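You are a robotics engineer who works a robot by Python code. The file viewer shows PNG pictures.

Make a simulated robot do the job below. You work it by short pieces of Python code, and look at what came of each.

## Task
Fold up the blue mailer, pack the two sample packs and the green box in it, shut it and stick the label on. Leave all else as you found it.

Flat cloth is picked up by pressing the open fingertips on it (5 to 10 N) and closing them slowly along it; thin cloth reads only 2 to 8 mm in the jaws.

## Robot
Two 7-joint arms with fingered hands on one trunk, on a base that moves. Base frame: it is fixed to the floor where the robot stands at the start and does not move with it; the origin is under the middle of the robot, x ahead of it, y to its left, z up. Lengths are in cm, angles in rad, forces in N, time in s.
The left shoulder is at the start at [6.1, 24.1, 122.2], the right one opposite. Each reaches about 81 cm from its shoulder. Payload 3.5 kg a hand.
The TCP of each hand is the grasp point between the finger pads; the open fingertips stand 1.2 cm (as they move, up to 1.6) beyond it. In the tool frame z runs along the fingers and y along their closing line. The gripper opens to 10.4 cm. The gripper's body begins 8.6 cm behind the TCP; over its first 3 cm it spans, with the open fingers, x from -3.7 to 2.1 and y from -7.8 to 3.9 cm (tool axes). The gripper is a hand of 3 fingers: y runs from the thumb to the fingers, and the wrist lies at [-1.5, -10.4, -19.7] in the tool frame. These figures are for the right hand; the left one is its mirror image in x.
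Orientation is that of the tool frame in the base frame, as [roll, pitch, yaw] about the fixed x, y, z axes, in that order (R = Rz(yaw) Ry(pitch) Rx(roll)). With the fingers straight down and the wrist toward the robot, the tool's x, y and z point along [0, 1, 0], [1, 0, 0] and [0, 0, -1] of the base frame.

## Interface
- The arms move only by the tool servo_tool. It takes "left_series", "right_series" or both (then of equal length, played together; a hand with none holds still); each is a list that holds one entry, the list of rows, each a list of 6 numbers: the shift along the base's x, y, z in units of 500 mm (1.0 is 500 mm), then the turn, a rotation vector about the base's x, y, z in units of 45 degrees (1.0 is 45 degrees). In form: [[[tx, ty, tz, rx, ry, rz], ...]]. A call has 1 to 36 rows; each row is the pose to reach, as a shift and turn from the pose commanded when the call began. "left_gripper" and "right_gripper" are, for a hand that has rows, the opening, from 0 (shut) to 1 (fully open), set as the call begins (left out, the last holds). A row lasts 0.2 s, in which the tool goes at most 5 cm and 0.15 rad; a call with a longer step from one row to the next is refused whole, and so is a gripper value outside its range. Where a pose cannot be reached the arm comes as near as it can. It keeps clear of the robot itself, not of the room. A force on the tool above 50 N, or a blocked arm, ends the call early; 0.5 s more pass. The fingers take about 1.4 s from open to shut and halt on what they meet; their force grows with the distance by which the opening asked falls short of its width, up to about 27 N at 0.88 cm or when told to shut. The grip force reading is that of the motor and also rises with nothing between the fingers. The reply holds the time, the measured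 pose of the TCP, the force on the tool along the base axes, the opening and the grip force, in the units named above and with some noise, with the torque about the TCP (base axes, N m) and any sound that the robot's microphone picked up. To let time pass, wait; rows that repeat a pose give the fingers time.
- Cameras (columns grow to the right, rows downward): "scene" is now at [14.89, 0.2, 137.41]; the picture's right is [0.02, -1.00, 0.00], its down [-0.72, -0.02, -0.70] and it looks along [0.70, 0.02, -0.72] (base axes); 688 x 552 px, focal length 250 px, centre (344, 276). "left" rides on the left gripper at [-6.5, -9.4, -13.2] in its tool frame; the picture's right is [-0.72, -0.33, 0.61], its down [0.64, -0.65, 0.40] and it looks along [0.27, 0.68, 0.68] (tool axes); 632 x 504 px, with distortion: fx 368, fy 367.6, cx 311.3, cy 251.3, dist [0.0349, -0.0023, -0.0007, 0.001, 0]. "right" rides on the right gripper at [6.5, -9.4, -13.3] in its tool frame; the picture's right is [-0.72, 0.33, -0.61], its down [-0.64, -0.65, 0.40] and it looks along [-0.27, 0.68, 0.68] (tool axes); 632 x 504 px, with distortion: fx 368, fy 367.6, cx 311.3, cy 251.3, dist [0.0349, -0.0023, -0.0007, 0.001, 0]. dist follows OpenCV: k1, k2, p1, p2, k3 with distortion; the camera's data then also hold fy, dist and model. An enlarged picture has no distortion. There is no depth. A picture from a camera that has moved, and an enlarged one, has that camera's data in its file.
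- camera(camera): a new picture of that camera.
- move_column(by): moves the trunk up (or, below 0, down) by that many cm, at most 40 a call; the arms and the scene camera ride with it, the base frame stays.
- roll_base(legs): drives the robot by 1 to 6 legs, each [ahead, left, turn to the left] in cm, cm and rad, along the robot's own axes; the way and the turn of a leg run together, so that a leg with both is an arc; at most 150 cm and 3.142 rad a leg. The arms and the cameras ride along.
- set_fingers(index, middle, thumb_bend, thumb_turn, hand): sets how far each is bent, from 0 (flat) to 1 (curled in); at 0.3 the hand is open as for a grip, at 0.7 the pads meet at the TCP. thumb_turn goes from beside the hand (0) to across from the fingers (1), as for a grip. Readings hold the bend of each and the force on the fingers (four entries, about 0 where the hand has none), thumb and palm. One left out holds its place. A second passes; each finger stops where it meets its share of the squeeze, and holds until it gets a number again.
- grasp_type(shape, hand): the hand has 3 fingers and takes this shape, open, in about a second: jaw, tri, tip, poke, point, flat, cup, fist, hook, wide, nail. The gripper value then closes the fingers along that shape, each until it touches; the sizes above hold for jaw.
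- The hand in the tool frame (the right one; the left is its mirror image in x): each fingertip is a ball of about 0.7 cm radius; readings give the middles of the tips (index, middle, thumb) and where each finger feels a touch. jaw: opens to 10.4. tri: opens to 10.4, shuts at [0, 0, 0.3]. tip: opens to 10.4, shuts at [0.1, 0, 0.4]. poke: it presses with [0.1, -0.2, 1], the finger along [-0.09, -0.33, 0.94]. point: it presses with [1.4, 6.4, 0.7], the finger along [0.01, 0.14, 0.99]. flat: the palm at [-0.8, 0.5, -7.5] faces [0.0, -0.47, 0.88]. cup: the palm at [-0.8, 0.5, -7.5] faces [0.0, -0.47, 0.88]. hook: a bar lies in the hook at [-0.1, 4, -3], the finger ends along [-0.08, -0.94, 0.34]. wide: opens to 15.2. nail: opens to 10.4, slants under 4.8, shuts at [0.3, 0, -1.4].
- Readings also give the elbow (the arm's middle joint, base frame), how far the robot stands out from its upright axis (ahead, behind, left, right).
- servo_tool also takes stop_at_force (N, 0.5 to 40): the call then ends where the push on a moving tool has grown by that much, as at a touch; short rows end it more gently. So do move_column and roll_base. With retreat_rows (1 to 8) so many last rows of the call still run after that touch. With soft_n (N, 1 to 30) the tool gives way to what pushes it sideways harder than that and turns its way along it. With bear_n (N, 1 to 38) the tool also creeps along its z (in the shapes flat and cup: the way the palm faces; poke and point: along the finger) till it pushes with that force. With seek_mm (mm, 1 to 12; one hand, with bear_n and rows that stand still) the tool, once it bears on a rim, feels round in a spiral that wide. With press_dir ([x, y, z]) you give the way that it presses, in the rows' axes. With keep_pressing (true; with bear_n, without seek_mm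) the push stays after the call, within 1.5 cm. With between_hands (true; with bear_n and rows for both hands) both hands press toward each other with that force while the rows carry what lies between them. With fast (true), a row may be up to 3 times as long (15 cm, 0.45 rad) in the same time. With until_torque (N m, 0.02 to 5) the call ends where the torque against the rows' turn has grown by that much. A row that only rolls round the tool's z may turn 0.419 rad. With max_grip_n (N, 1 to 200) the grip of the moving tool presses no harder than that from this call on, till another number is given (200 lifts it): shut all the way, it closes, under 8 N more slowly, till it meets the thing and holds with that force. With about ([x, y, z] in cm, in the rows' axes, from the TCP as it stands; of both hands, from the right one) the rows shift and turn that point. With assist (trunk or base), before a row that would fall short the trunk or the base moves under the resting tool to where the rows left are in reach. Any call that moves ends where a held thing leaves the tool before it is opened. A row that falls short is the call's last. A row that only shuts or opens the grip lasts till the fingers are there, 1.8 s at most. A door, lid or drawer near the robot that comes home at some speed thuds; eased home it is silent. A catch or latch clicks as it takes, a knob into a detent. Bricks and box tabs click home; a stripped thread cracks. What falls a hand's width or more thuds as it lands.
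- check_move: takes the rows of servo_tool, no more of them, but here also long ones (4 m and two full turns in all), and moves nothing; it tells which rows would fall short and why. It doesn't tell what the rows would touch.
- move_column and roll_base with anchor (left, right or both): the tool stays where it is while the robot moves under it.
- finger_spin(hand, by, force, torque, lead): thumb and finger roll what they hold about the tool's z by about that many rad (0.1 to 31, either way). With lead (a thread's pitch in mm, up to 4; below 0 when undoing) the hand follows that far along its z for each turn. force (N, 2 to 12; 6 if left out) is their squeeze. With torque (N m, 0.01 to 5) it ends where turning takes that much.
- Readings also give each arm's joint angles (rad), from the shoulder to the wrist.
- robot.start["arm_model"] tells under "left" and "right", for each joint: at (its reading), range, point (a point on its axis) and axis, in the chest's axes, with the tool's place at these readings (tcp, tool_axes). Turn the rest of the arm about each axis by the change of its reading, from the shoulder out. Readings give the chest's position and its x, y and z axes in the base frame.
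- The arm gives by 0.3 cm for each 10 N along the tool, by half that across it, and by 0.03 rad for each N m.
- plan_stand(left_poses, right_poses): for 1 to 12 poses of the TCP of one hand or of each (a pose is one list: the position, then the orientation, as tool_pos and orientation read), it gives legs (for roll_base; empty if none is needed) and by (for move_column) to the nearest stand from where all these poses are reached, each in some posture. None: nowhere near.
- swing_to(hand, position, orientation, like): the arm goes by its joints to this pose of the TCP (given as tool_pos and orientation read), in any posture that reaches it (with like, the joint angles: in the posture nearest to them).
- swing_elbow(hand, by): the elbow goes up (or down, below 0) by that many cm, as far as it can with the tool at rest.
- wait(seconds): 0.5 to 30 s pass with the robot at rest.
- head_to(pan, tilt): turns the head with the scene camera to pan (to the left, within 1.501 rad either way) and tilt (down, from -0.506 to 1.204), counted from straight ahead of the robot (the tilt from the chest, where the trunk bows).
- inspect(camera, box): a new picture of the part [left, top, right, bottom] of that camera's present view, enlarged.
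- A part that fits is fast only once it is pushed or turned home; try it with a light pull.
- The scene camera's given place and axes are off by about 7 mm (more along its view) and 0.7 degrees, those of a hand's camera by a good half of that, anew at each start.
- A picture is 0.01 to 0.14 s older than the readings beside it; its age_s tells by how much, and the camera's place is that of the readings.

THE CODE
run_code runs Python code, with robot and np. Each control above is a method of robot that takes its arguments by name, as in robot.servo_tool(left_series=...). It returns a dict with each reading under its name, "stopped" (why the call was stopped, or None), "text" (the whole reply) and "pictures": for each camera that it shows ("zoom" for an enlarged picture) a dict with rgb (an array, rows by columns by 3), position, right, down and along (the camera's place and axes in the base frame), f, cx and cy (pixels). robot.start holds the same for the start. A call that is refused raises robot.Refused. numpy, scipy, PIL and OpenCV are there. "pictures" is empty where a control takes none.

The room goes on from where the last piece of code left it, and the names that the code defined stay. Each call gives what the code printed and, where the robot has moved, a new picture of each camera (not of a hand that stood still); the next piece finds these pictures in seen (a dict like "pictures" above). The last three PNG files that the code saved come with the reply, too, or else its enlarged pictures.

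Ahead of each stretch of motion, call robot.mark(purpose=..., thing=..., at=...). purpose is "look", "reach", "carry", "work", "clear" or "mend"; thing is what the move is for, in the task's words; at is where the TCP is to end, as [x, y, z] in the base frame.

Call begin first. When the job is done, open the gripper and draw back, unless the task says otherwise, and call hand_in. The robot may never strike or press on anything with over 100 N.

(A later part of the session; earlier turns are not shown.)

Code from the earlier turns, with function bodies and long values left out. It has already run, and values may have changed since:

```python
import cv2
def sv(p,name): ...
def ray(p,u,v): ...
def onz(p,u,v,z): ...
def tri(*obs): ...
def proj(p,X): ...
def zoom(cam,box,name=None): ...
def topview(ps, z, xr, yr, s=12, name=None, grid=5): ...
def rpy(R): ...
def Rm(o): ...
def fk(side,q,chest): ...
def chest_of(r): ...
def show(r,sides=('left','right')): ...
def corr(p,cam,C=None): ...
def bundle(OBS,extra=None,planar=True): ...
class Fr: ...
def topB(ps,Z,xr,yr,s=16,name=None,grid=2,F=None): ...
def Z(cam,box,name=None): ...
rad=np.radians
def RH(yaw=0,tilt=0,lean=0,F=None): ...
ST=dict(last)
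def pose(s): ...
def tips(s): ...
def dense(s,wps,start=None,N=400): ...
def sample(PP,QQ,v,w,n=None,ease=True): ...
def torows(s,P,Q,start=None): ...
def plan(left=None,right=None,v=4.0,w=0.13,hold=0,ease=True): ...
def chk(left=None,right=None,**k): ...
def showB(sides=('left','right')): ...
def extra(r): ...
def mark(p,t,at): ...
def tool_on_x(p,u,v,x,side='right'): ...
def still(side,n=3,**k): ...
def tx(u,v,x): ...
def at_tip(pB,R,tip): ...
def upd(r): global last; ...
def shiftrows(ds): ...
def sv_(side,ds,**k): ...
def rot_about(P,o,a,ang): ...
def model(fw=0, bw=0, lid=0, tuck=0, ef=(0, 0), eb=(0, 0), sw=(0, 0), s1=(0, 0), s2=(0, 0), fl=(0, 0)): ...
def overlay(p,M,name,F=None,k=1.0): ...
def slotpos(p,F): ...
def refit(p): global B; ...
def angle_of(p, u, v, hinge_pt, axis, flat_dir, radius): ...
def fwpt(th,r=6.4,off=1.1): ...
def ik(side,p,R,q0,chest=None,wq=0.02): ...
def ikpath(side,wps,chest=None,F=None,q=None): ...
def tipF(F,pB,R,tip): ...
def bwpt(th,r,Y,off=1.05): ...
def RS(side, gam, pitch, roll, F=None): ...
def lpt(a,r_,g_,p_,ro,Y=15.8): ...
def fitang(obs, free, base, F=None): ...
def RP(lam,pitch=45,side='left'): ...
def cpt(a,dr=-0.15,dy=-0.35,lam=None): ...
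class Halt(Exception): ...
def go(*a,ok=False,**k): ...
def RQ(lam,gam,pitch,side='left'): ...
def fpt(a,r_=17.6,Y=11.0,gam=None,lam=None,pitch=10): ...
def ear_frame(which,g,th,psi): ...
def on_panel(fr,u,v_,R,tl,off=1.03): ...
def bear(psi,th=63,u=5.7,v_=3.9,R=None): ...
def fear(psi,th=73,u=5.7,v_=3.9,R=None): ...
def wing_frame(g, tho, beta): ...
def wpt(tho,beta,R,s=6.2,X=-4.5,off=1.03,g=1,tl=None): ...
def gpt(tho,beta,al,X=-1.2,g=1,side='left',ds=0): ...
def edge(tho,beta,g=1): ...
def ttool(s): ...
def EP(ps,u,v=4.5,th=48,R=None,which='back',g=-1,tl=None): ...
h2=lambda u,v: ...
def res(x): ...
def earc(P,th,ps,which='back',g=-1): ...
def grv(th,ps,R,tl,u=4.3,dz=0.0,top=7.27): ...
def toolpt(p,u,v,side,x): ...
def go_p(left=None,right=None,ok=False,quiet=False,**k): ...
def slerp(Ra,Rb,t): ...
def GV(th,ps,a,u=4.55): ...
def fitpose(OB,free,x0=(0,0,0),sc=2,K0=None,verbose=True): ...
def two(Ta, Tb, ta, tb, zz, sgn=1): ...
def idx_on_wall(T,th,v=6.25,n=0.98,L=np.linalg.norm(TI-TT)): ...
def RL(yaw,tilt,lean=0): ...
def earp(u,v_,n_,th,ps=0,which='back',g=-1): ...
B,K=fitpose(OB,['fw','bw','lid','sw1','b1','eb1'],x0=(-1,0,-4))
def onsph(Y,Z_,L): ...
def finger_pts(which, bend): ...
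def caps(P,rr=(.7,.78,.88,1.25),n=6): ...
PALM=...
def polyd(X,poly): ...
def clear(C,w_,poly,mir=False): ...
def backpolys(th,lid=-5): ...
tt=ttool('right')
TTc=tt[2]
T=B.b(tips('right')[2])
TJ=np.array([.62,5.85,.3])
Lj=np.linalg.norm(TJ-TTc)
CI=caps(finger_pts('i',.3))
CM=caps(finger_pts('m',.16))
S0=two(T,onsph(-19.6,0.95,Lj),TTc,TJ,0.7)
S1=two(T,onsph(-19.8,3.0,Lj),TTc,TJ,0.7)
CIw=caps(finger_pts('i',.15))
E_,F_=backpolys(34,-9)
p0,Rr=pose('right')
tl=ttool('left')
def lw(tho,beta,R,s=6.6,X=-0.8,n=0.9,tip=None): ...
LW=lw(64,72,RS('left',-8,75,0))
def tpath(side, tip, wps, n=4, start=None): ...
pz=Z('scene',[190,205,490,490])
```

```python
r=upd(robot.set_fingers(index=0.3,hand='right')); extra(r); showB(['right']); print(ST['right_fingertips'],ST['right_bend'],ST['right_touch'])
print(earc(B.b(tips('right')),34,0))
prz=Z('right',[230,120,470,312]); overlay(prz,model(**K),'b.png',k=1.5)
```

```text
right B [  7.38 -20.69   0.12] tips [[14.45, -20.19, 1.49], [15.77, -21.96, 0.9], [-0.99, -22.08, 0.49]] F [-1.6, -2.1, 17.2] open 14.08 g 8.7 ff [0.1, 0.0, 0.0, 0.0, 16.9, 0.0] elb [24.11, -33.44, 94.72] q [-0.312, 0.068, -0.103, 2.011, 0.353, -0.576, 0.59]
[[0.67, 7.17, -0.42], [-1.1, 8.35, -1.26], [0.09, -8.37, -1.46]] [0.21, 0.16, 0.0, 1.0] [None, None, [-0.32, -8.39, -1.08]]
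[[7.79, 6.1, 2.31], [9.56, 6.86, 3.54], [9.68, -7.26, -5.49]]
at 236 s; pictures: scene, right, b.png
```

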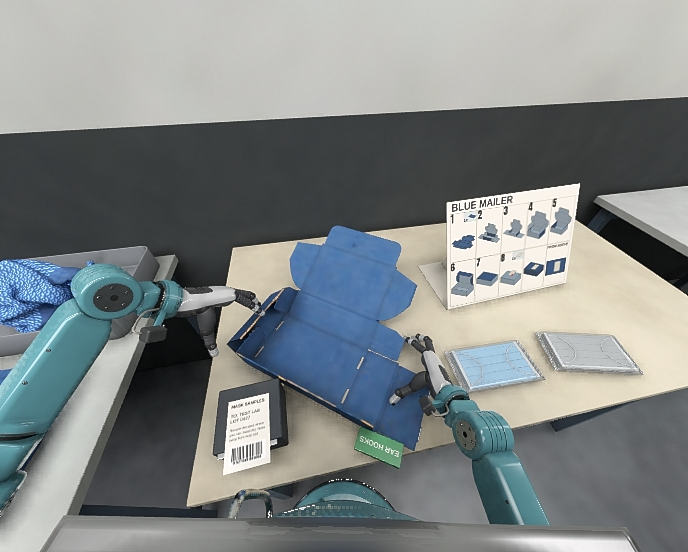

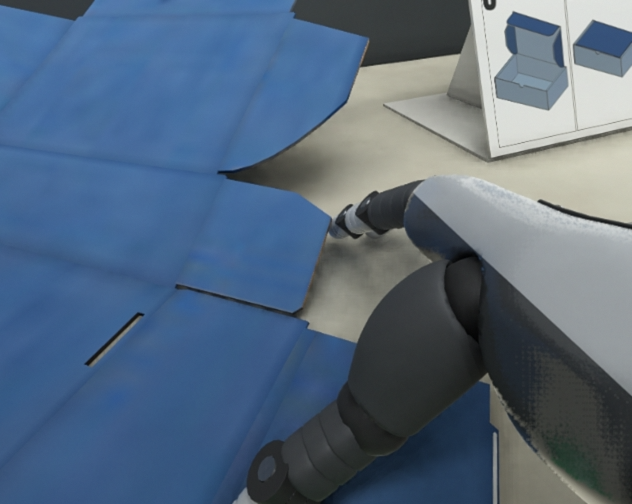

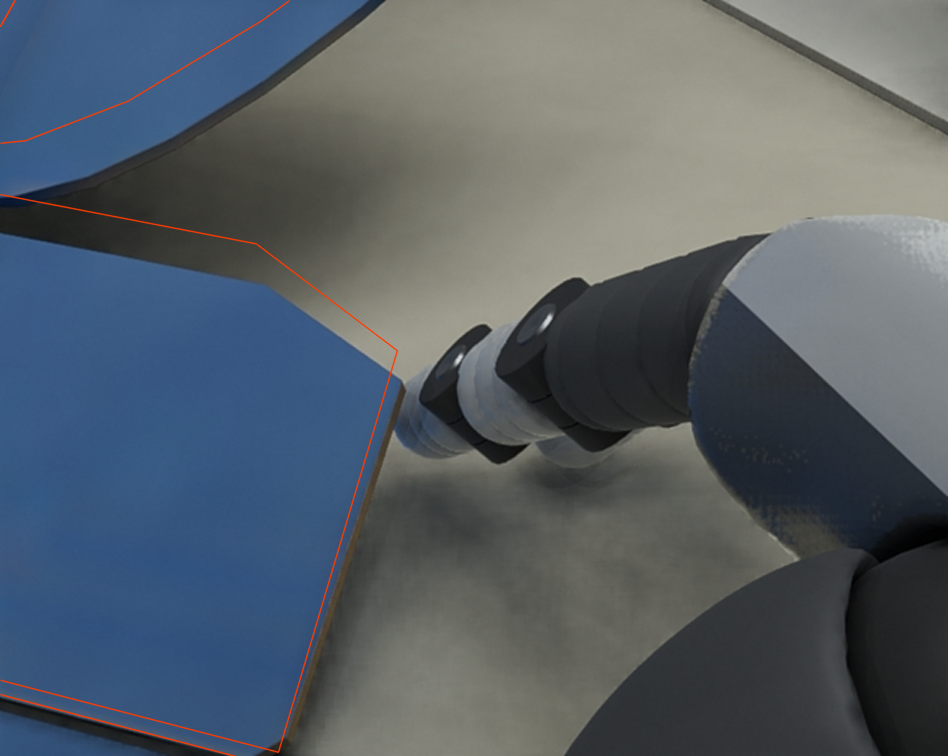

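```python
r=upd(robot.wait(seconds=0.5)); extra(r); showB(['right']); print(ST['right_fingertips'],ST['right_bend'],ST['right_touch'])
print(earc(B.b(tips('right')),31,0))
```

```text
right B [  7.38 -20.71   0.1 ] tips [[13.12, -19.81, 0.74], [15.77, -21.97, 0.9], [-0.93, -21.98, 0.4]] F [-1.5, -2.7, 16.7] open 12.77 g 8.3 ff [0.0, 0.1, 0.0, 0.0, 16.0, 0.1] elb [24.42, -33.23, 94.46] q [-0.312, 0.073, -0.103, 2.011, 0.356, -0.574, 0.588]
[[0.53, 5.81, 0.35], [-1.1, 8.35, -1.26], [0.14, -8.31, -1.32]] [0.31, 0.16, 0.0, 1.0] [None, None, [-0.27, -8.48, -1.11]]
[[7.41, 4.68, 1.95], [9.57, 7.03, 3.18], [9.58, -7.54, -4.99]]
at 238 s; pictures: scene, right
```

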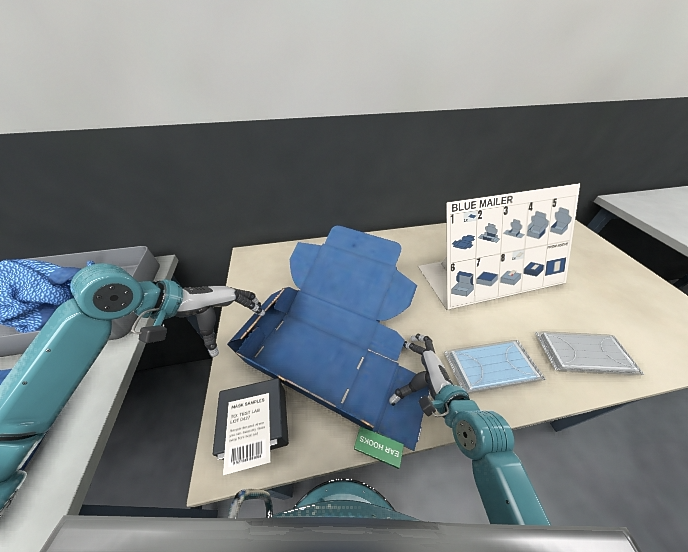

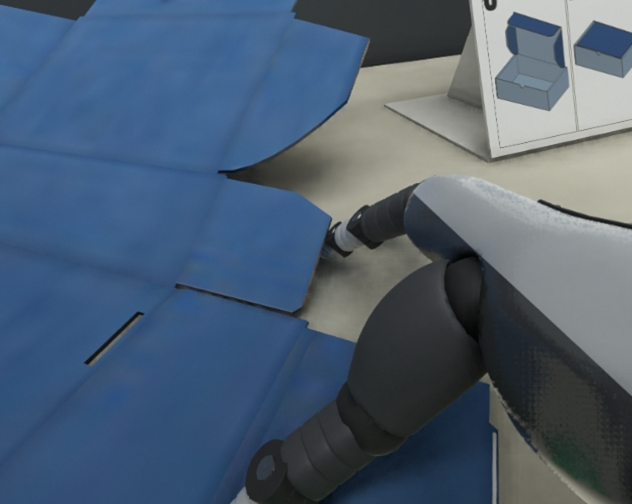

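```python
tt=ttool('right'); TTc=tt[2]; TJ=tt[0]; T=B.b(tips('right')[2]); Lj=np.linalg.norm(TJ-TTc); zz=-(B.R.T@pose('right')[1])[2,2]; print(T,Lj,zz)
W=[two(T,onsph(Y,Z_,Lj),TTc,TJ,z_) for Y,Z_,z_ in((-19.1,.9,.69),(-18.5,1.6,.67),(-17.9,2.7,.65),(-17.2,3.8,.63))]
mark('work','blue mailer: raise the back wall',W[-1][0])
r=go(right=W,v=.3,w=.03,bear_n=15,press_dir=[0,0,-1],keep_pressing=True)
print(ST['right_touch'],ST['right_bend'])
pz=Z('scene',[190,205,490,490]); K.update(bw=66,lid=-5); overlay(pz,model(**K),'a.png',k=2)
```

```text
[ -0.93 -21.98   0.4 ] 14.223761809029277 0.6906801018974729
  > right joints allow a turn about the tool's z of: [0.349, -4.887]
right B [  6.95 -19.03   1.64] tips [[11.79, -17.1, 3.41], [15.15, -18.79, 3.92], [-1.02, -21.81, 0.55]] F [-0.2, -3.6, 18.6] open 12.5 g 11.0 ff [1.0, 0.0, 0.0, 0.0, 19.7, 0.0] elb [27.65, -42.8, 95.63] q [-0.232, 0.41, -0.325, 1.913, 0.63, -0.211, 0.517]
[[1.54, 4.2, -2.72], None, [-0.04, -9.09, -1.43]] [0.33, 0.16, 0.0, 1.0]
at 241 s; pictures: scene, right, a.png
```

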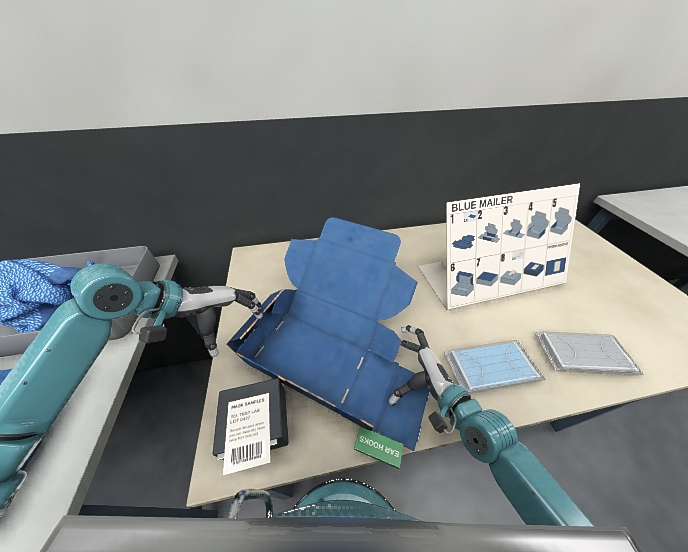

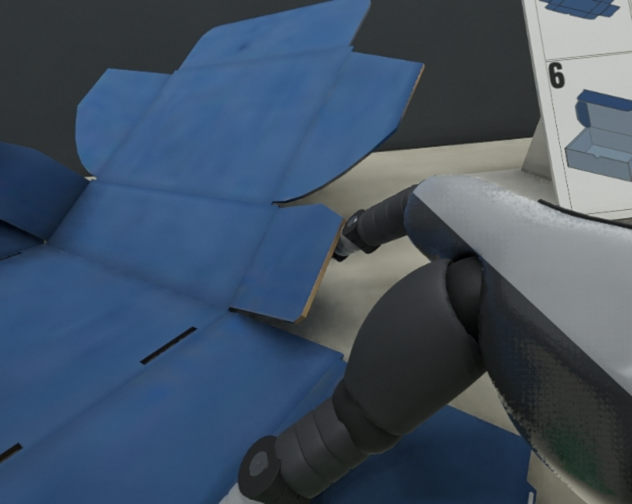

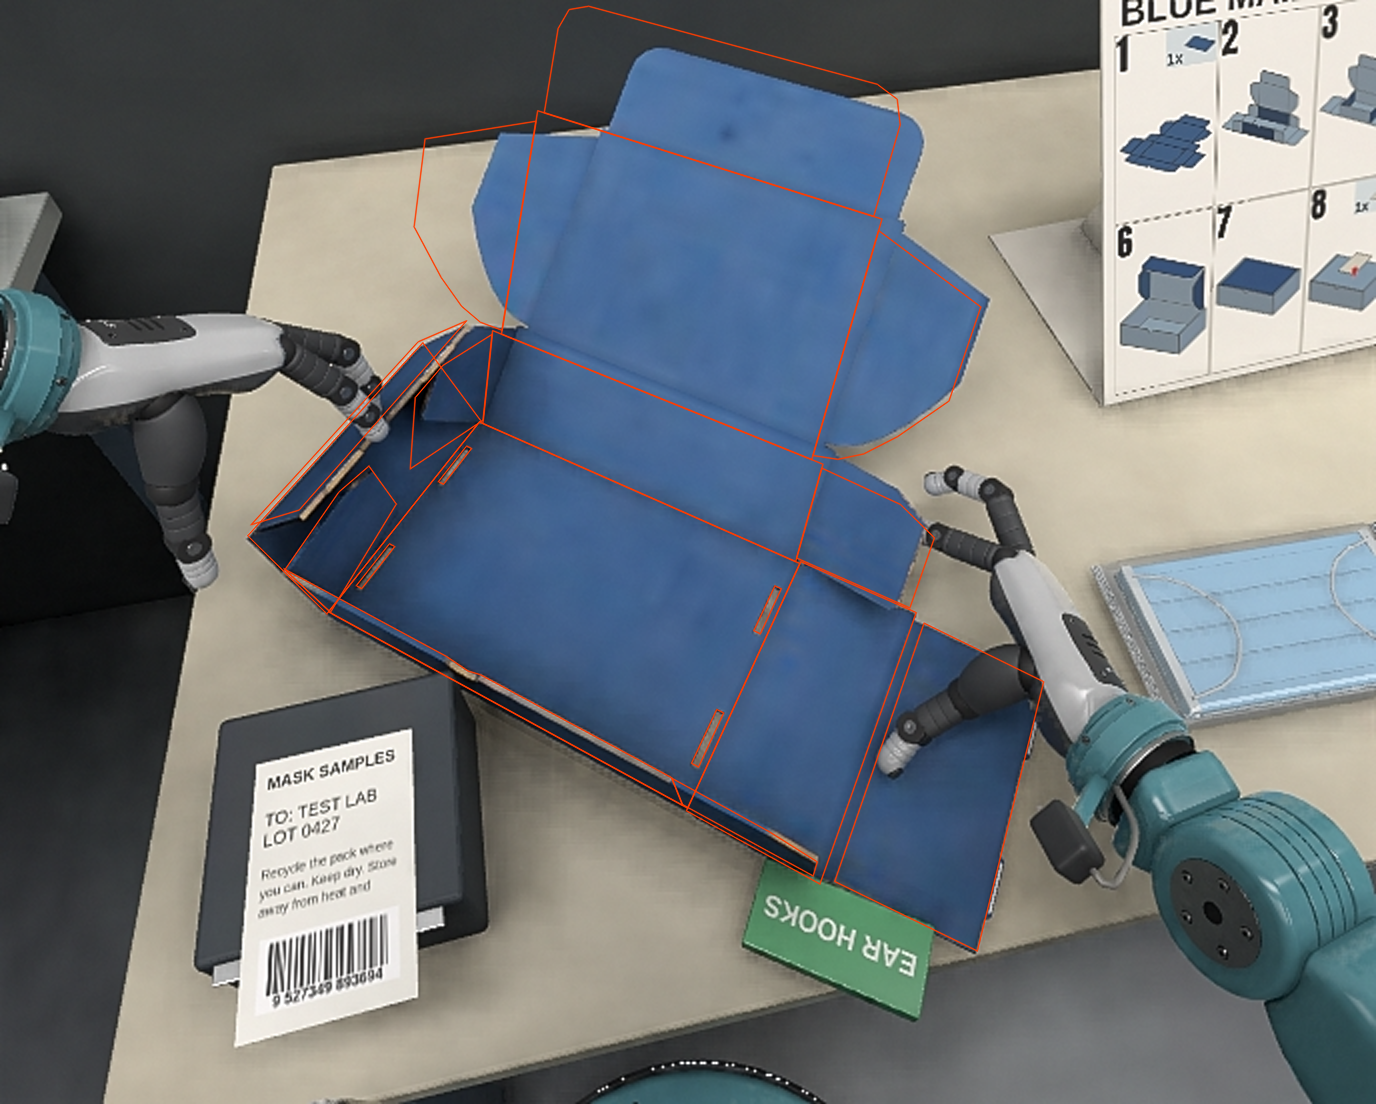

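```python
tt=ttool('right'); TTc=tt[2]; TJ=tt[0]; TMc=tt[1]; T=B.b(tips('right')[2]); Lm=np.linalg.norm(TMc-TTc); print(tt.round(2),T,Lm)
Pi=finger_pts('i',.3); Pi[:3,1]+=np.array([1,.8,.55])*(TJ[1]-5.85); CI=caps(Pi)
def earpoly(th,ps,which='back',g=-1): return np.array([earp(u,v,.14,th,ps,which,g) for u,v in[(0,.3),(7.7,.3),(7.7,5.8),(5.2,7.0),(0,7.3)]])
def wallpoly(th): return np.array([earp(u,v,.14,th) for u,v in[(-12,0),(0,0),(0,7.8),(-12,7.8)]])
PATH=[(-17,3.4,.63),(-15,2.6,.63),(-13.3,2.2,.63),(-11.9,2.7,.62),(-10.8,3.6,.61),(-10,4.5,.6),(-9.5,5.0,.6)]
for Y,Z_,z_ in PATH:
    w_=two(T,onsph(Y,Z_,Lm),TTc,TMc,z_); m=B.b(w_[0]+w_[1]@TMc); th=43
    if Y>-12.4:
        for th in np.arange(110,42,-1.):
            if earc(m,th,0)[0][2]>0 and clear(CM,w_,wallpoly(th))[0]<0: break
            
        th=next((a for a in np.arange(43,110.) if earc(m,a,0)[0][2]>.7 and clear(CM,w_,wallpoly(a))[0]>=0),-1)
    ps=next((a for a in np.arange(178,0,-2.) if clear(CI,w_,earpoly(th,a))[0]<0),0)
    F_=backpolys(th)[1]
    print(m.round(1),'idx',B.b(w_[0]+w_[1]@TJ).round(1),'th',th,'psi',ps,'| mid-wall %.1f idx-wall %.1f flap i %.1f m %.1f p %.1f palm-ear %.1f'%(clear(CM,w_,wallpoly(th))[0],clear(CI,w_,wallpoly(th))[0],clear(CI,w_,F_)[0],clear(CM,w_,F_)[0],clear(PALM,w_,F_)[0],clear(PALM,w_,earpoly(th,ps))[0]),'wrist',B.b(w_[0]+w_[1]@[-1.5,-10.4,-19.7]).round(0),'cam',B.b(w_[0]+w_[1]@[6.5,-9.4,-13.3]).round(0))
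W=[two(T,onsph(Y,Z_,Lm),TTc,TMc,z_) for Y,Z_,z_ in PATH]; ikpath('right',W[::2]); chk(right=W,v=.5,w=.05)
```

```text
[[ 0.66  5.44  0.44]
 [-1.1   8.35 -1.26]
 [ 0.5  -8.37 -1.5 ]] [ -1.02 -21.81   0.55] 16.79809513010329
[ 14.8 -17.    3.4] idx [ 11.3 -15.7   2.9] th 43 psi 26.0 | mid-wall 4.0 idx-wall 2.6 flap i 3.7 m 2.7 p 9.8 palm-ear 3.9 wrist [ -0. -38.  10.] cam [ -3. -28.  12.]
[ 14.2 -15.    2.6] idx [ 10.5 -14.2   2.3] th 43 psi 32.0 | mid-wall 2.4 idx-wall 1.0 flap i 3.9 m 2.2 p 8.5 palm-ear 2.6 wrist [  2. -37.  10.] cam [ -2. -28.  12.]
[ 13.4 -13.3   2.2] idx [  9.6 -12.9   1.9] th 43 psi 178.0 | mid-wall 1.2 idx-wall -0.0 flap i 4.0 m 1.8 p 7.5 palm-ear 8.9 wrist [  4. -37.  10.] cam [ -1. -28.  12.]
[ 12.4 -11.9   2.7] idx [  8.6 -11.9   2.4] th 47.0 psi 156.0 | mid-wall 0.0 idx-wall 0.5 flap i 3.9 m 1.1 p 6.6 palm-ear 8.0 wrist [  6. -36.  10.] cam [ -0. -28.  12.]
[ 11.3 -10.8   3.6] idx [  7.5 -11.1   3.1] th 62.0 psi 146.0 | mid-wall 0.0 idx-wall 1.2 flap i 3.1 m 0.7 p 5.1 palm-ear 6.9 wrist [  7. -36.  10.] cam [ -0. -29.  12.]
[ 10.2 -10.    4.5] idx [  6.5 -10.6   3.9] th 79.0 psi 148.0 | mid-wall 0.1 idx-wall 0.9 flap i 1.9 m 1.2 p 3.5 palm-ear 6.0 wrist [  7. -36.   9.] cam [ -0. -29.  12.]
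[ 9.5 -9.5  5. ] idx [  5.9 -10.3   4.3] th 89.0 psi 150.0 | mid-wall 0.1 idx-wall 0.5 flap i 1.1 m 1.5 p 2.7 palm-ear 5.6 wrist [  8. -35.   9.] cam [  0. -29.  12.]
tcp [  6.6 -18.2   1.3] err 0.0 0 q [-0.13  0.51 -0.42  1.88  0.71 -0.25  0.52] elb [-17. -59.  16.] wr [ -0. -38.  10.] d 39
tcp [  5.6 -16.4   0.7] err 0.0 0 q [ 0.09  0.63 -0.6   1.77  1.3  -0.33  0.09] elb [-10. -59.  18.] wr [  4. -37.  10.] d 41
tcp [  4.4 -15.3   1.5] err 0.0 0 q [ 0.11  0.53 -0.51  1.67  1.66 -0.57 -0.41] elb [-11. -57.  16.] wr [  7. -36.  10.] d 43
tcp [  3.4 -14.7   2.2] err 0.0 0 q [ 0.14  0.49 -0.48  1.61  1.78 -0.72 -0.63] elb [-10. -56.  16.] wr [  8. -35.   9.] d 44
16 rows: every row is in reach
right fingertips at the last pose, as now bent (base frame): [[70.2, -8.0, 84.4], [73.8, -8.8, 85.2], [59.5, -15.9, 80.0]]
at 242 s; pictures: scene, left
```

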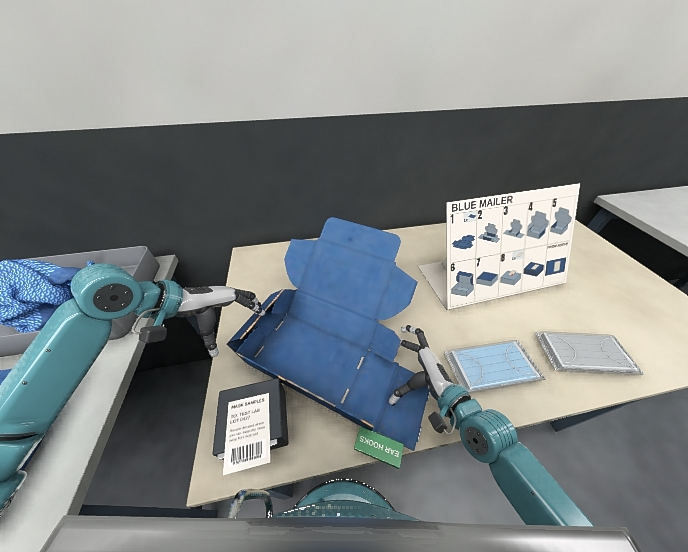

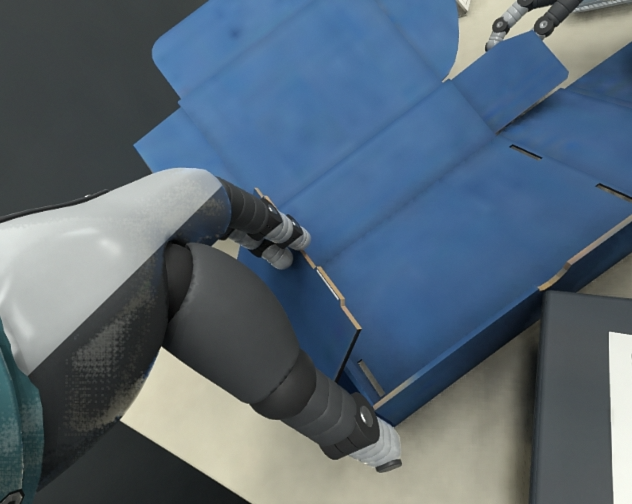

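```python
Pi=finger_pts('i',.2); CI=caps(Pi); TJ2=Pi[0]; L2=np.linalg.norm(TJ2-TTc); print(TJ2,L2)
p0,Rr=pose('right'); print(B.b(p0+Rr@TJ2))
PATH=[(-17,3.2,.62,43),(-15.3,2.6,.6,43),(-13.8,2.6,.58,44),(-12.6,3.2,.58,50),(-11.6,4.2,.58,60),(-10.9,5.1,.58,60),(-10.6,5.6,.58,60)]
for Y,Z_,z_,t0 in PATH:
    w_=two(T,onsph(Y,Z_,L2),TTc,TJ2,z_); m=B.b(w_[0]+w_[1]@TJ2)
    th=next((a for a in np.arange(t0,110.) if earc(m,a,0)[0][2]>.9 and clear(CI,w_,wallpoly(a))[0]>=0),-1)
    ps=next((a for a in np.arange(80,0,-1.) if min(clear(CI,w_,earpoly(th,a))[0],clear(PALM,w_,earpoly(th,a))[0])<0),0)
    c=clear(CI,w_,earpoly(th,ps+.5)); o,e,v,n=ear_frame('back',-1,th,ps); F_=backpolys(th)[1]
    print(m.round(1),'mid',B.b(w_[0]+w_[1]@TMc).round(1),'th',th,'psi',ps,'at',np.round(earc(c[1],th,ps)[0][:2],1),'nrm',np.round([c[2]@e,c[2]@v,c[2]@n],2),'| flap i %.1f m %.1f p %.1f palm-ear %.1f'%(clear(CI,w_,F_)[0],clear(CM,w_,F_)[0],clear(PALM,w_,F_)[0],clear(PALM,w_,earpoly(th,ps))[0]),'wrist',B.b(w_[0]+w_[1]@[-1.5,-10.4,-19.7]).round(0))
```

```text
[ 0.62  7.4  -0.66] 15.797606261601455
[ 13.65 -17.56   4.59]
[ 13.8 -17.    3.2] mid [ 15.3 -18.2   2.4] th 43.0 psi 12.0 at [7.7 5.8] nrm [-0.82 -0.46 -0.33] | flap i 3.0 m 4.2 p 10.2 palm-ear 4.6 wrist [ -1. -38.  10.]
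[ 13.2 -15.3   2.6] mid [ 14.8 -16.3   1.7] th 43.0 psi 20.0 at [7.7 5.7] nrm [-0.62  0.   -0.79] | flap i 2.7 m 3.6 p 9.0 palm-ear 3.1 wrist [  2. -38.   9.]
[ 12.4 -13.8   2.6] mid [ 14.1 -14.6   1.7] th 44.0 psi 25.0 at [7.7 5.5] nrm [-0.26 -0.   -0.97] | flap i 2.5 m 2.9 p 8.1 palm-ear 2.1 wrist [  4. -38.   9.]
[ 11.5 -12.6   3.2] mid [ 13.3 -13.2   2.4] th 55.0 psi 26.0 at [0.  4.7] nrm [-0.01  0.   -1.  ] | flap i 2.3 m 2.6 p 6.6 palm-ear 1.3 wrist [  5. -37.   9.]
[ 10.5 -11.6   4.2] mid [ 12.3 -12.    3.4] th 75.0 psi 16.0 at [6.4 6.4] nrm [-0.17 -0.33 -0.93] | flap i 1.7 m 3.1 p 4.9 palm-ear 0.8 wrist [  6. -37.   9.]
[  9.5 -10.9   5.1] mid [ 11.4 -11.2   4.4] th 87.0 psi 10.0 at [5.2 7. ] nrm [-0.06 -0.17 -0.98] | flap i 1.2 m 3.2 p 4.0 palm-ear 0.9 wrist [  6. -37.   9.]
[  8.9 -10.6   5.6] mid [ 10.8 -10.8   5. ] th 92.0 psi 6.0 at [5. 7.] nrm [-0.03 -0.41 -0.91] | flap i 0.9 m 3.0 p 3.7 palm-ear 0.9 wrist [  7. -36.   9.]
at 242 s; pictures: none, as the robot has not moved
```

```python
W=[two(T,onsph(Y,Z_,Lm),TTc,TMc,z_) for Y,Z_,z_ in((-17.3,3.4,.61),(-15.8,2.5,.59))]
print(B.b(W[-1][0]+W[-1][1]@TJ),B.b(W[-1][0]+W[-1][1]@TJ2))
mark('work','blue mailer: raise the back wall',W[-1][0])
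r=go(right=W,v=.4,w=.04,bear_n=15,press_dir=[0,0,-1]); print(ST['right_touch'])
r=upd(robot.set_fingers(index=0.19,hand='right')); extra(r); showB(['right']); print(ST['right_fingertips'],ST['right_bend'],ST['right_touch'])
pz=Z('scene',[190,205,490,490]); K.update(bw=45,lid=-7,eb=[22,88]); overlay(pz,model(**K),'a.png',k=2)
prz=Z('right',[150,100,470,356]); overlay(prz,model(**K),'b.png',k=1.5)
```

```text
[ 10.89 -14.77   2.3 ] [ 12.9  -14.87   3.3 ]
  > right joints allow a turn about the tool's z of: [0.873, -5.061]
right B [  6.33 -17.59   1.19] tips [[10.87, -14.81, 2.58], [14.52, -15.87, 2.81], [-1.07, -21.84, 0.58]] F [-2.8, -2.5, 14.8] open 12.5 g 7.7 ff [0.7, 0.1, 0.0, 0.1, 14.4, 0.0] elb [34.72, -48.09, 98.1] q [0.007, 0.658, -0.614, 1.827, 0.848, -0.14, 0.59]
[[1.69, 3.73, -4.61], None, [-0.18, -9.04, -1.33]]
right B [  6.48 -17.68   1.03] tips [[11.47, -14.74, 3.13], [14.63, -15.9, 2.76], [-1.04, -21.78, 0.69]] F [0.7, -3.9, 7.6] open 13.18 g 5.2 ff [0.5, 0.0, 0.1, 0.1, 8.5, 0.0] elb [35.0, -48.31, 98.28] q [0.031, 0.677, -0.651, 1.812, 0.86, -0.106, 0.586]
[[1.02, 6.07, 0.08], [-1.1, 8.35, -1.26], [0.82, -8.4, -1.51]] [0.29, 0.16, 0.0, 1.0] [[1.82, 4.0, -5.15], None, [0.26, -8.93, -1.33]]
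at 246 s; pictures: scene, right, left, a.png, b.png
```

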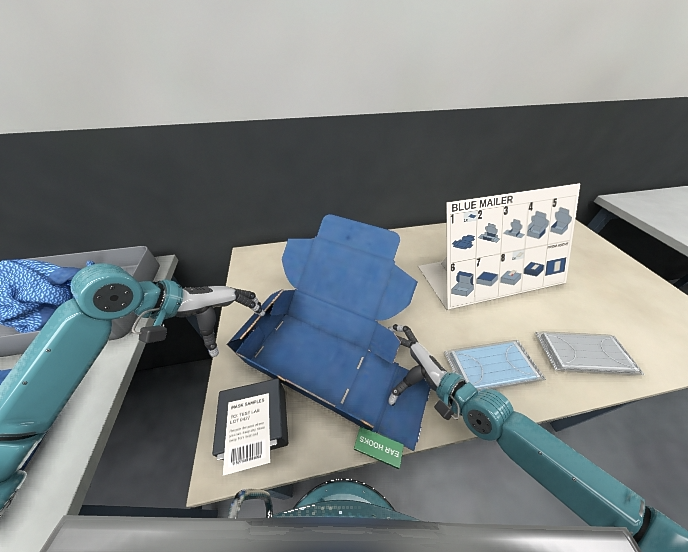

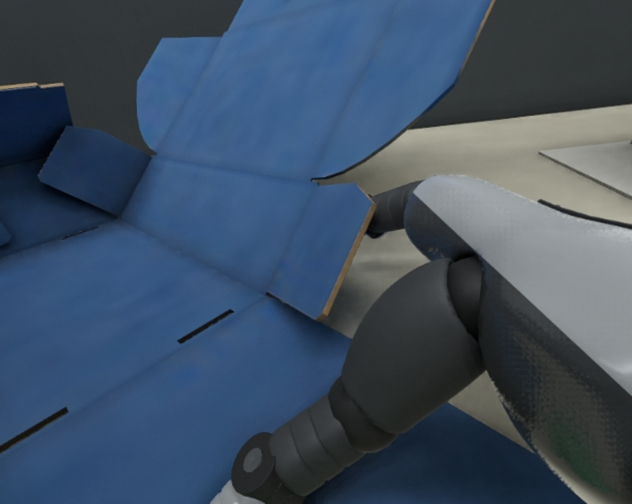

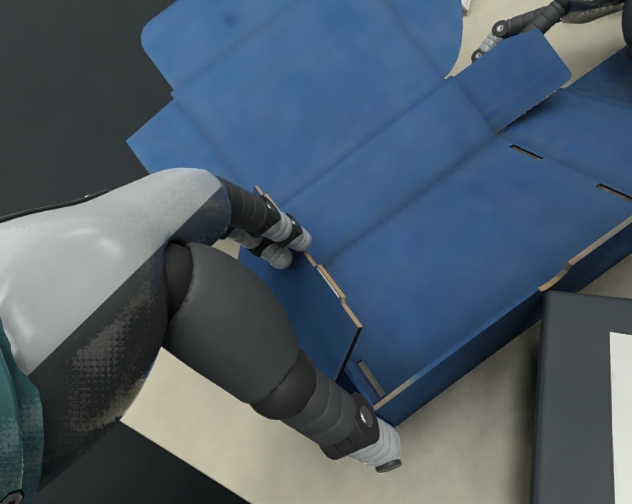

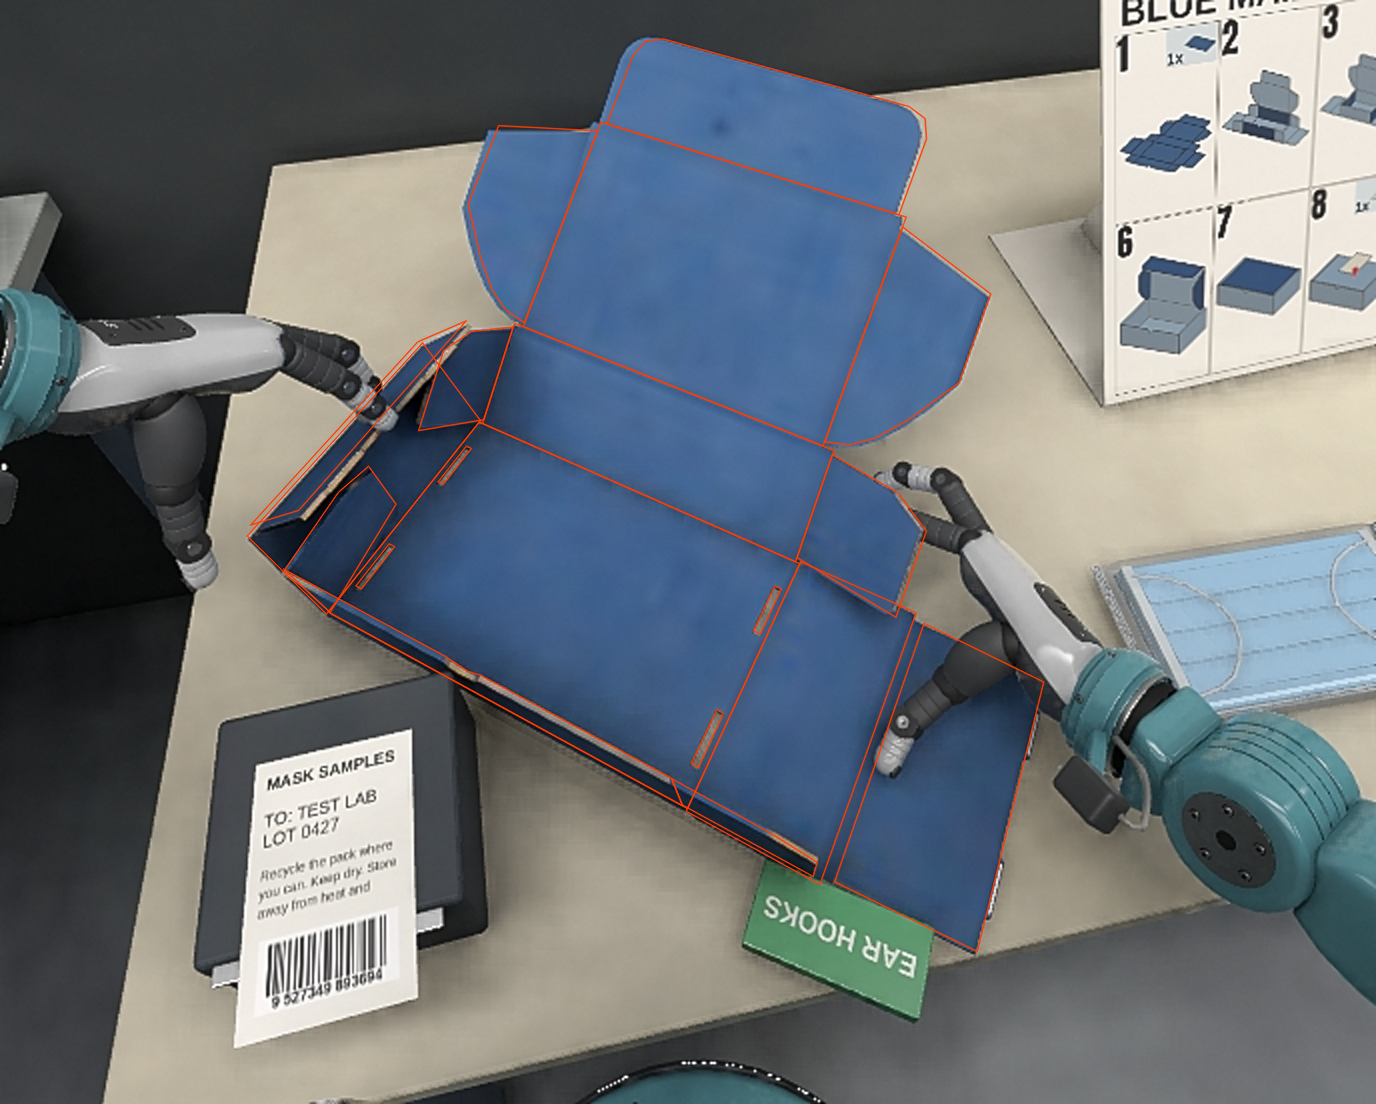

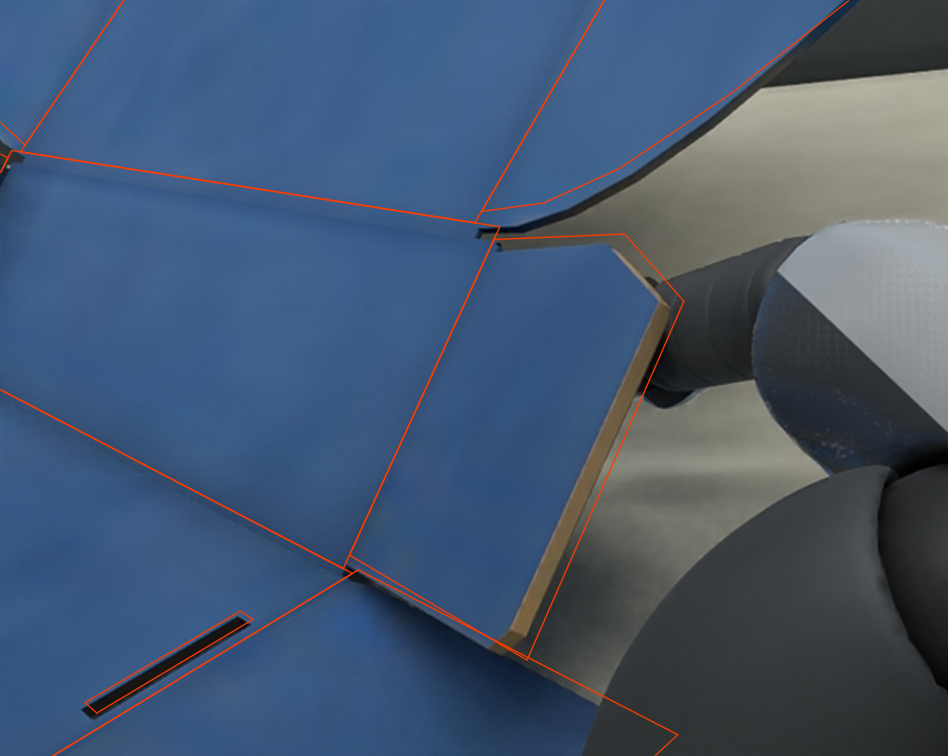

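```python
r=still('right',6,bear_n=12,press_dir=[0,0,-1]); print(ST['right_fingertips'],ST['right_bend'],ST['right_touch']); print(earc(B.b(tips('right')),45,0)); showB(['left'])
```

```text
> right joints allow a turn about the tool's z of: [0.873, -5.061]
right B [  6.55 -17.61   0.82] tips [[11.75, -14.47, 2.94], [14.71, -15.85, 2.51], [-1.05, -21.76, 0.53]] F [2.7, -3.7, 10.3] open 13.36 g 5.7 ff [0.6, 0.1, 0.0, 0.1, 10.7, 0.0] elb [35.59, -48.54, 98.54] q [0.04, 0.681, -0.661, 1.803, 0.866, -0.101, 0.59]
[[1.08, 6.34, 0.18], [-1.1, 8.35, -1.26], [0.84, -8.48, -1.55]] [0.28, 0.16, 0.0, 1.0] [[1.62, 3.91, -5.39], None, [0.45, -8.89, -1.39]]
[[2.07, 4.66, 0.5], [3.45, 6.45, 2.9], [9.36, -6.09, -6.84]]
left B [-6.69 11.74 13.74] tips [[-0.93, 10.28, 13.59], [-0.7, 11.84, 13.07], [-12.57, 12.54, 13.63]] F [-0.7, 0.2, 0.6] open 9.8 g 0.1 ff [0.0, 1.0, 0.0, 0.0, 0.0, 0.0] elb [37.73, 37.11, 101.62] q [0.291, 0.733, -0.127, 2.108, 1.129, -1.407, 0.042]
at 250 s; pictures: scene, left
```

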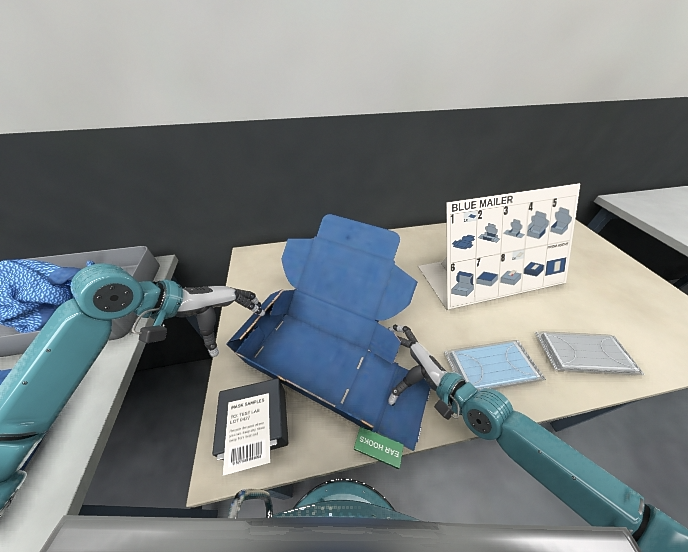

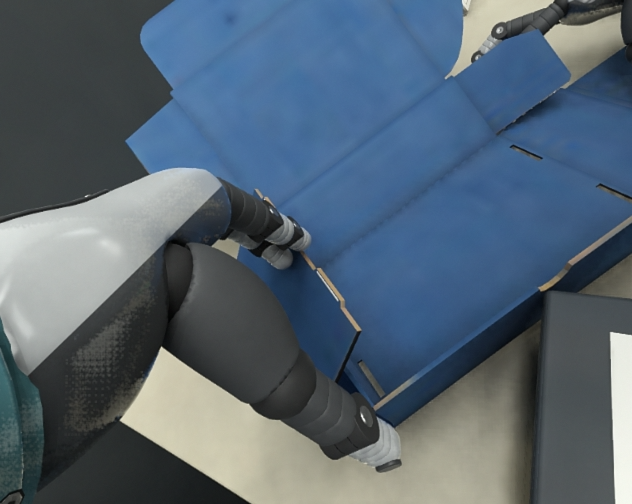

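```python
def piv(path,tip=0):
    global T
    tt=ttool('right'); T=B.b(tips('right')[2]); L=np.linalg.norm(tt[tip]-tt[2]); zz=-(B.R.T@pose('right')[1])[2,2]
    W=[two(T,onsph(Y,Z_,L),tt[2],tt[tip],zz) for Y,Z_ in path]
    print([B.b(w_[0]+w_[1]@tt[tip]).round(1).tolist() for w_ in W]); return W
W=piv([(-13.7,3.2),(-13.0,3.9)])
mark('work','blue mailer: raise the back wall',W[-1][0])
r=go(right=W,v=.2,w=.025,bear_n=13,press_dir=[0,0,-1]); print(ST['right_touch'],ST['right_fingertips'])
pz=Z('scene',[190,205,490,490]); K.update(bw=70,lid=-4,eb=[20,88]); overlay(pz,model(**K),'a.png',k=2)
```

```text
[[11.2, -13.7, 3.2], [10.6, -13.0, 3.9]]
  > right joints allow a turn about the tool's z of: [1.571, -5.061]
right B [  5.77 -16.76   1.02] tips [[11.22, -13.27, 3.7], [13.57, -14.03, 3.09], [-1.42, -21.75, 0.58]] F [1.1, -4.5, 13.3] open 14.01 g 7.3 ff [1.2, 0.0, 0.0, 0.0, 13.6, 0.0] elb [41.65, -51.19, 102.02] q [0.354, 0.827, -1.086, 1.721, 0.899, 0.143, 0.726]
[[1.66, 4.57, -5.05], None, [0.65, -9.19, -1.44]] [[0.8, 6.95, -0.33], [-1.1, 8.35, -1.26], [1.23, -8.53, -1.58]]
at 252 s; pictures: scene, right, a.png
```

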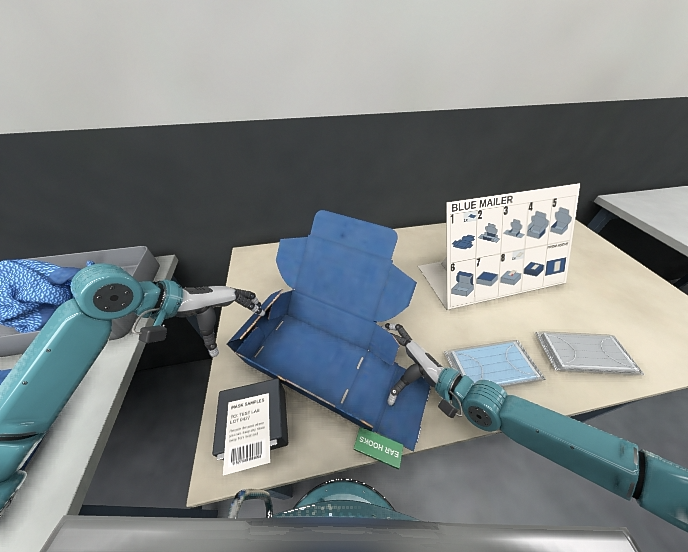

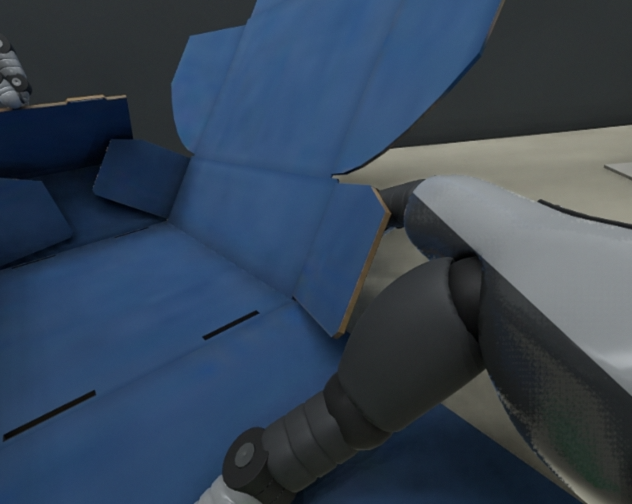

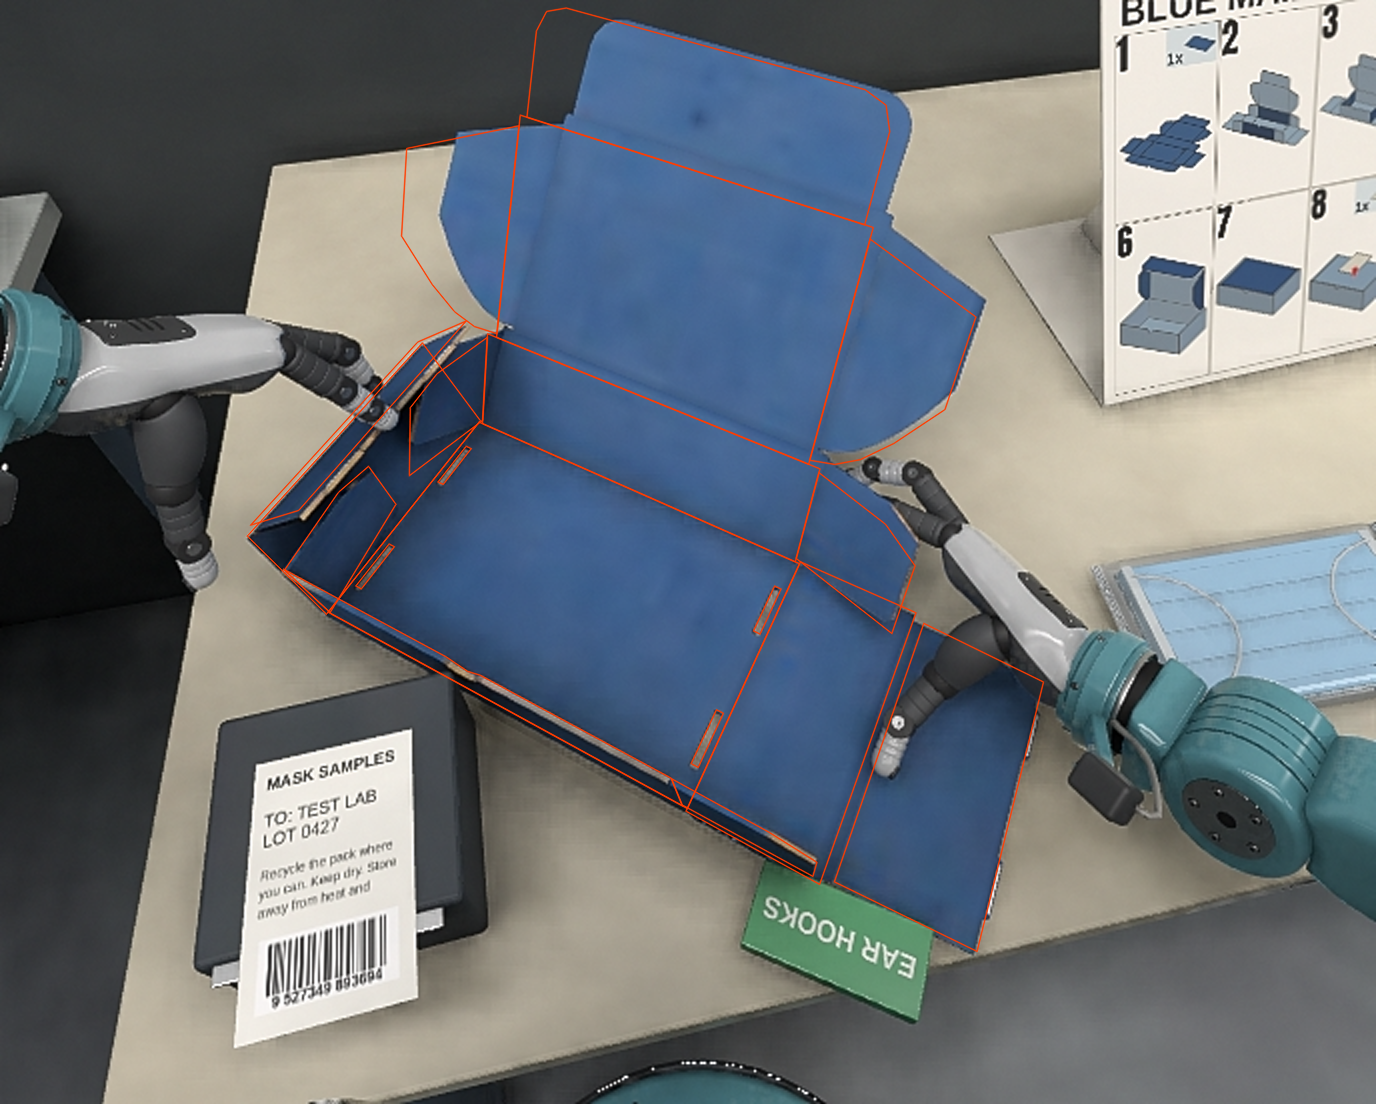

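```python
W=piv([(-12.3,3.5),(-11.5,4.2),(-10.9,5.0)])
mark('work','blue mailer: raise the back wall',W[-1][0])
r=go(right=W,v=.25,w=.028,bear_n=12,press_dir=[0,0,-1]); print(ST['right_touch'],ST['right_fingertips']); showB(['left'])
pz=Z('scene',[190,185,490,470]); K.update(bw=86,lid=-2,eb=[15,88]); overlay(pz,model(**K),'a.png',k=2)
```

```text
[[10.6, -12.3, 3.5], [9.7, -11.5, 4.2], [8.8, -10.9, 5.0]]
  > right joints allow a turn about the tool's z of: [3.316, -5.061]
right B [  4.67 -15.34   1.64] tips [[9.11, -10.95, 4.8], [11.59, -11.15, 4.29], [-1.19, -21.69, 0.68]] F [2.9, -3.1, 11.8] open 14.06 g 8.7 ff [4.3, 0.0, 0.0, 0.0, 13.0, 0.0] elb [47.82, -50.73, 104.86] q [0.726, 0.831, -1.534, 1.595, 0.677, 0.384, 1.042]
[[1.09, 6.6, -0.11], None, [0.92, -9.32, -1.57]] [[0.8, 6.95, -0.33], [-1.1, 8.35, -1.26], [1.32, -8.42, -1.67]]
left B [-6.7  11.74 13.76] tips [[-1.05, 10.23, 13.67], [-0.71, 11.85, 13.1], [-12.58, 12.52, 13.65]] F [0.6, 1.1, 2.1] open 9.54 g 0.0 ff [0.2, 1.4, 0.0, 0.1, 0.1, 0.0] elb [37.73, 37.11, 101.62] q [0.291, 0.733, -0.127, 2.108, 1.129, -1.407, 0.042]
at 255 s; pictures: scene, right, a.png
```

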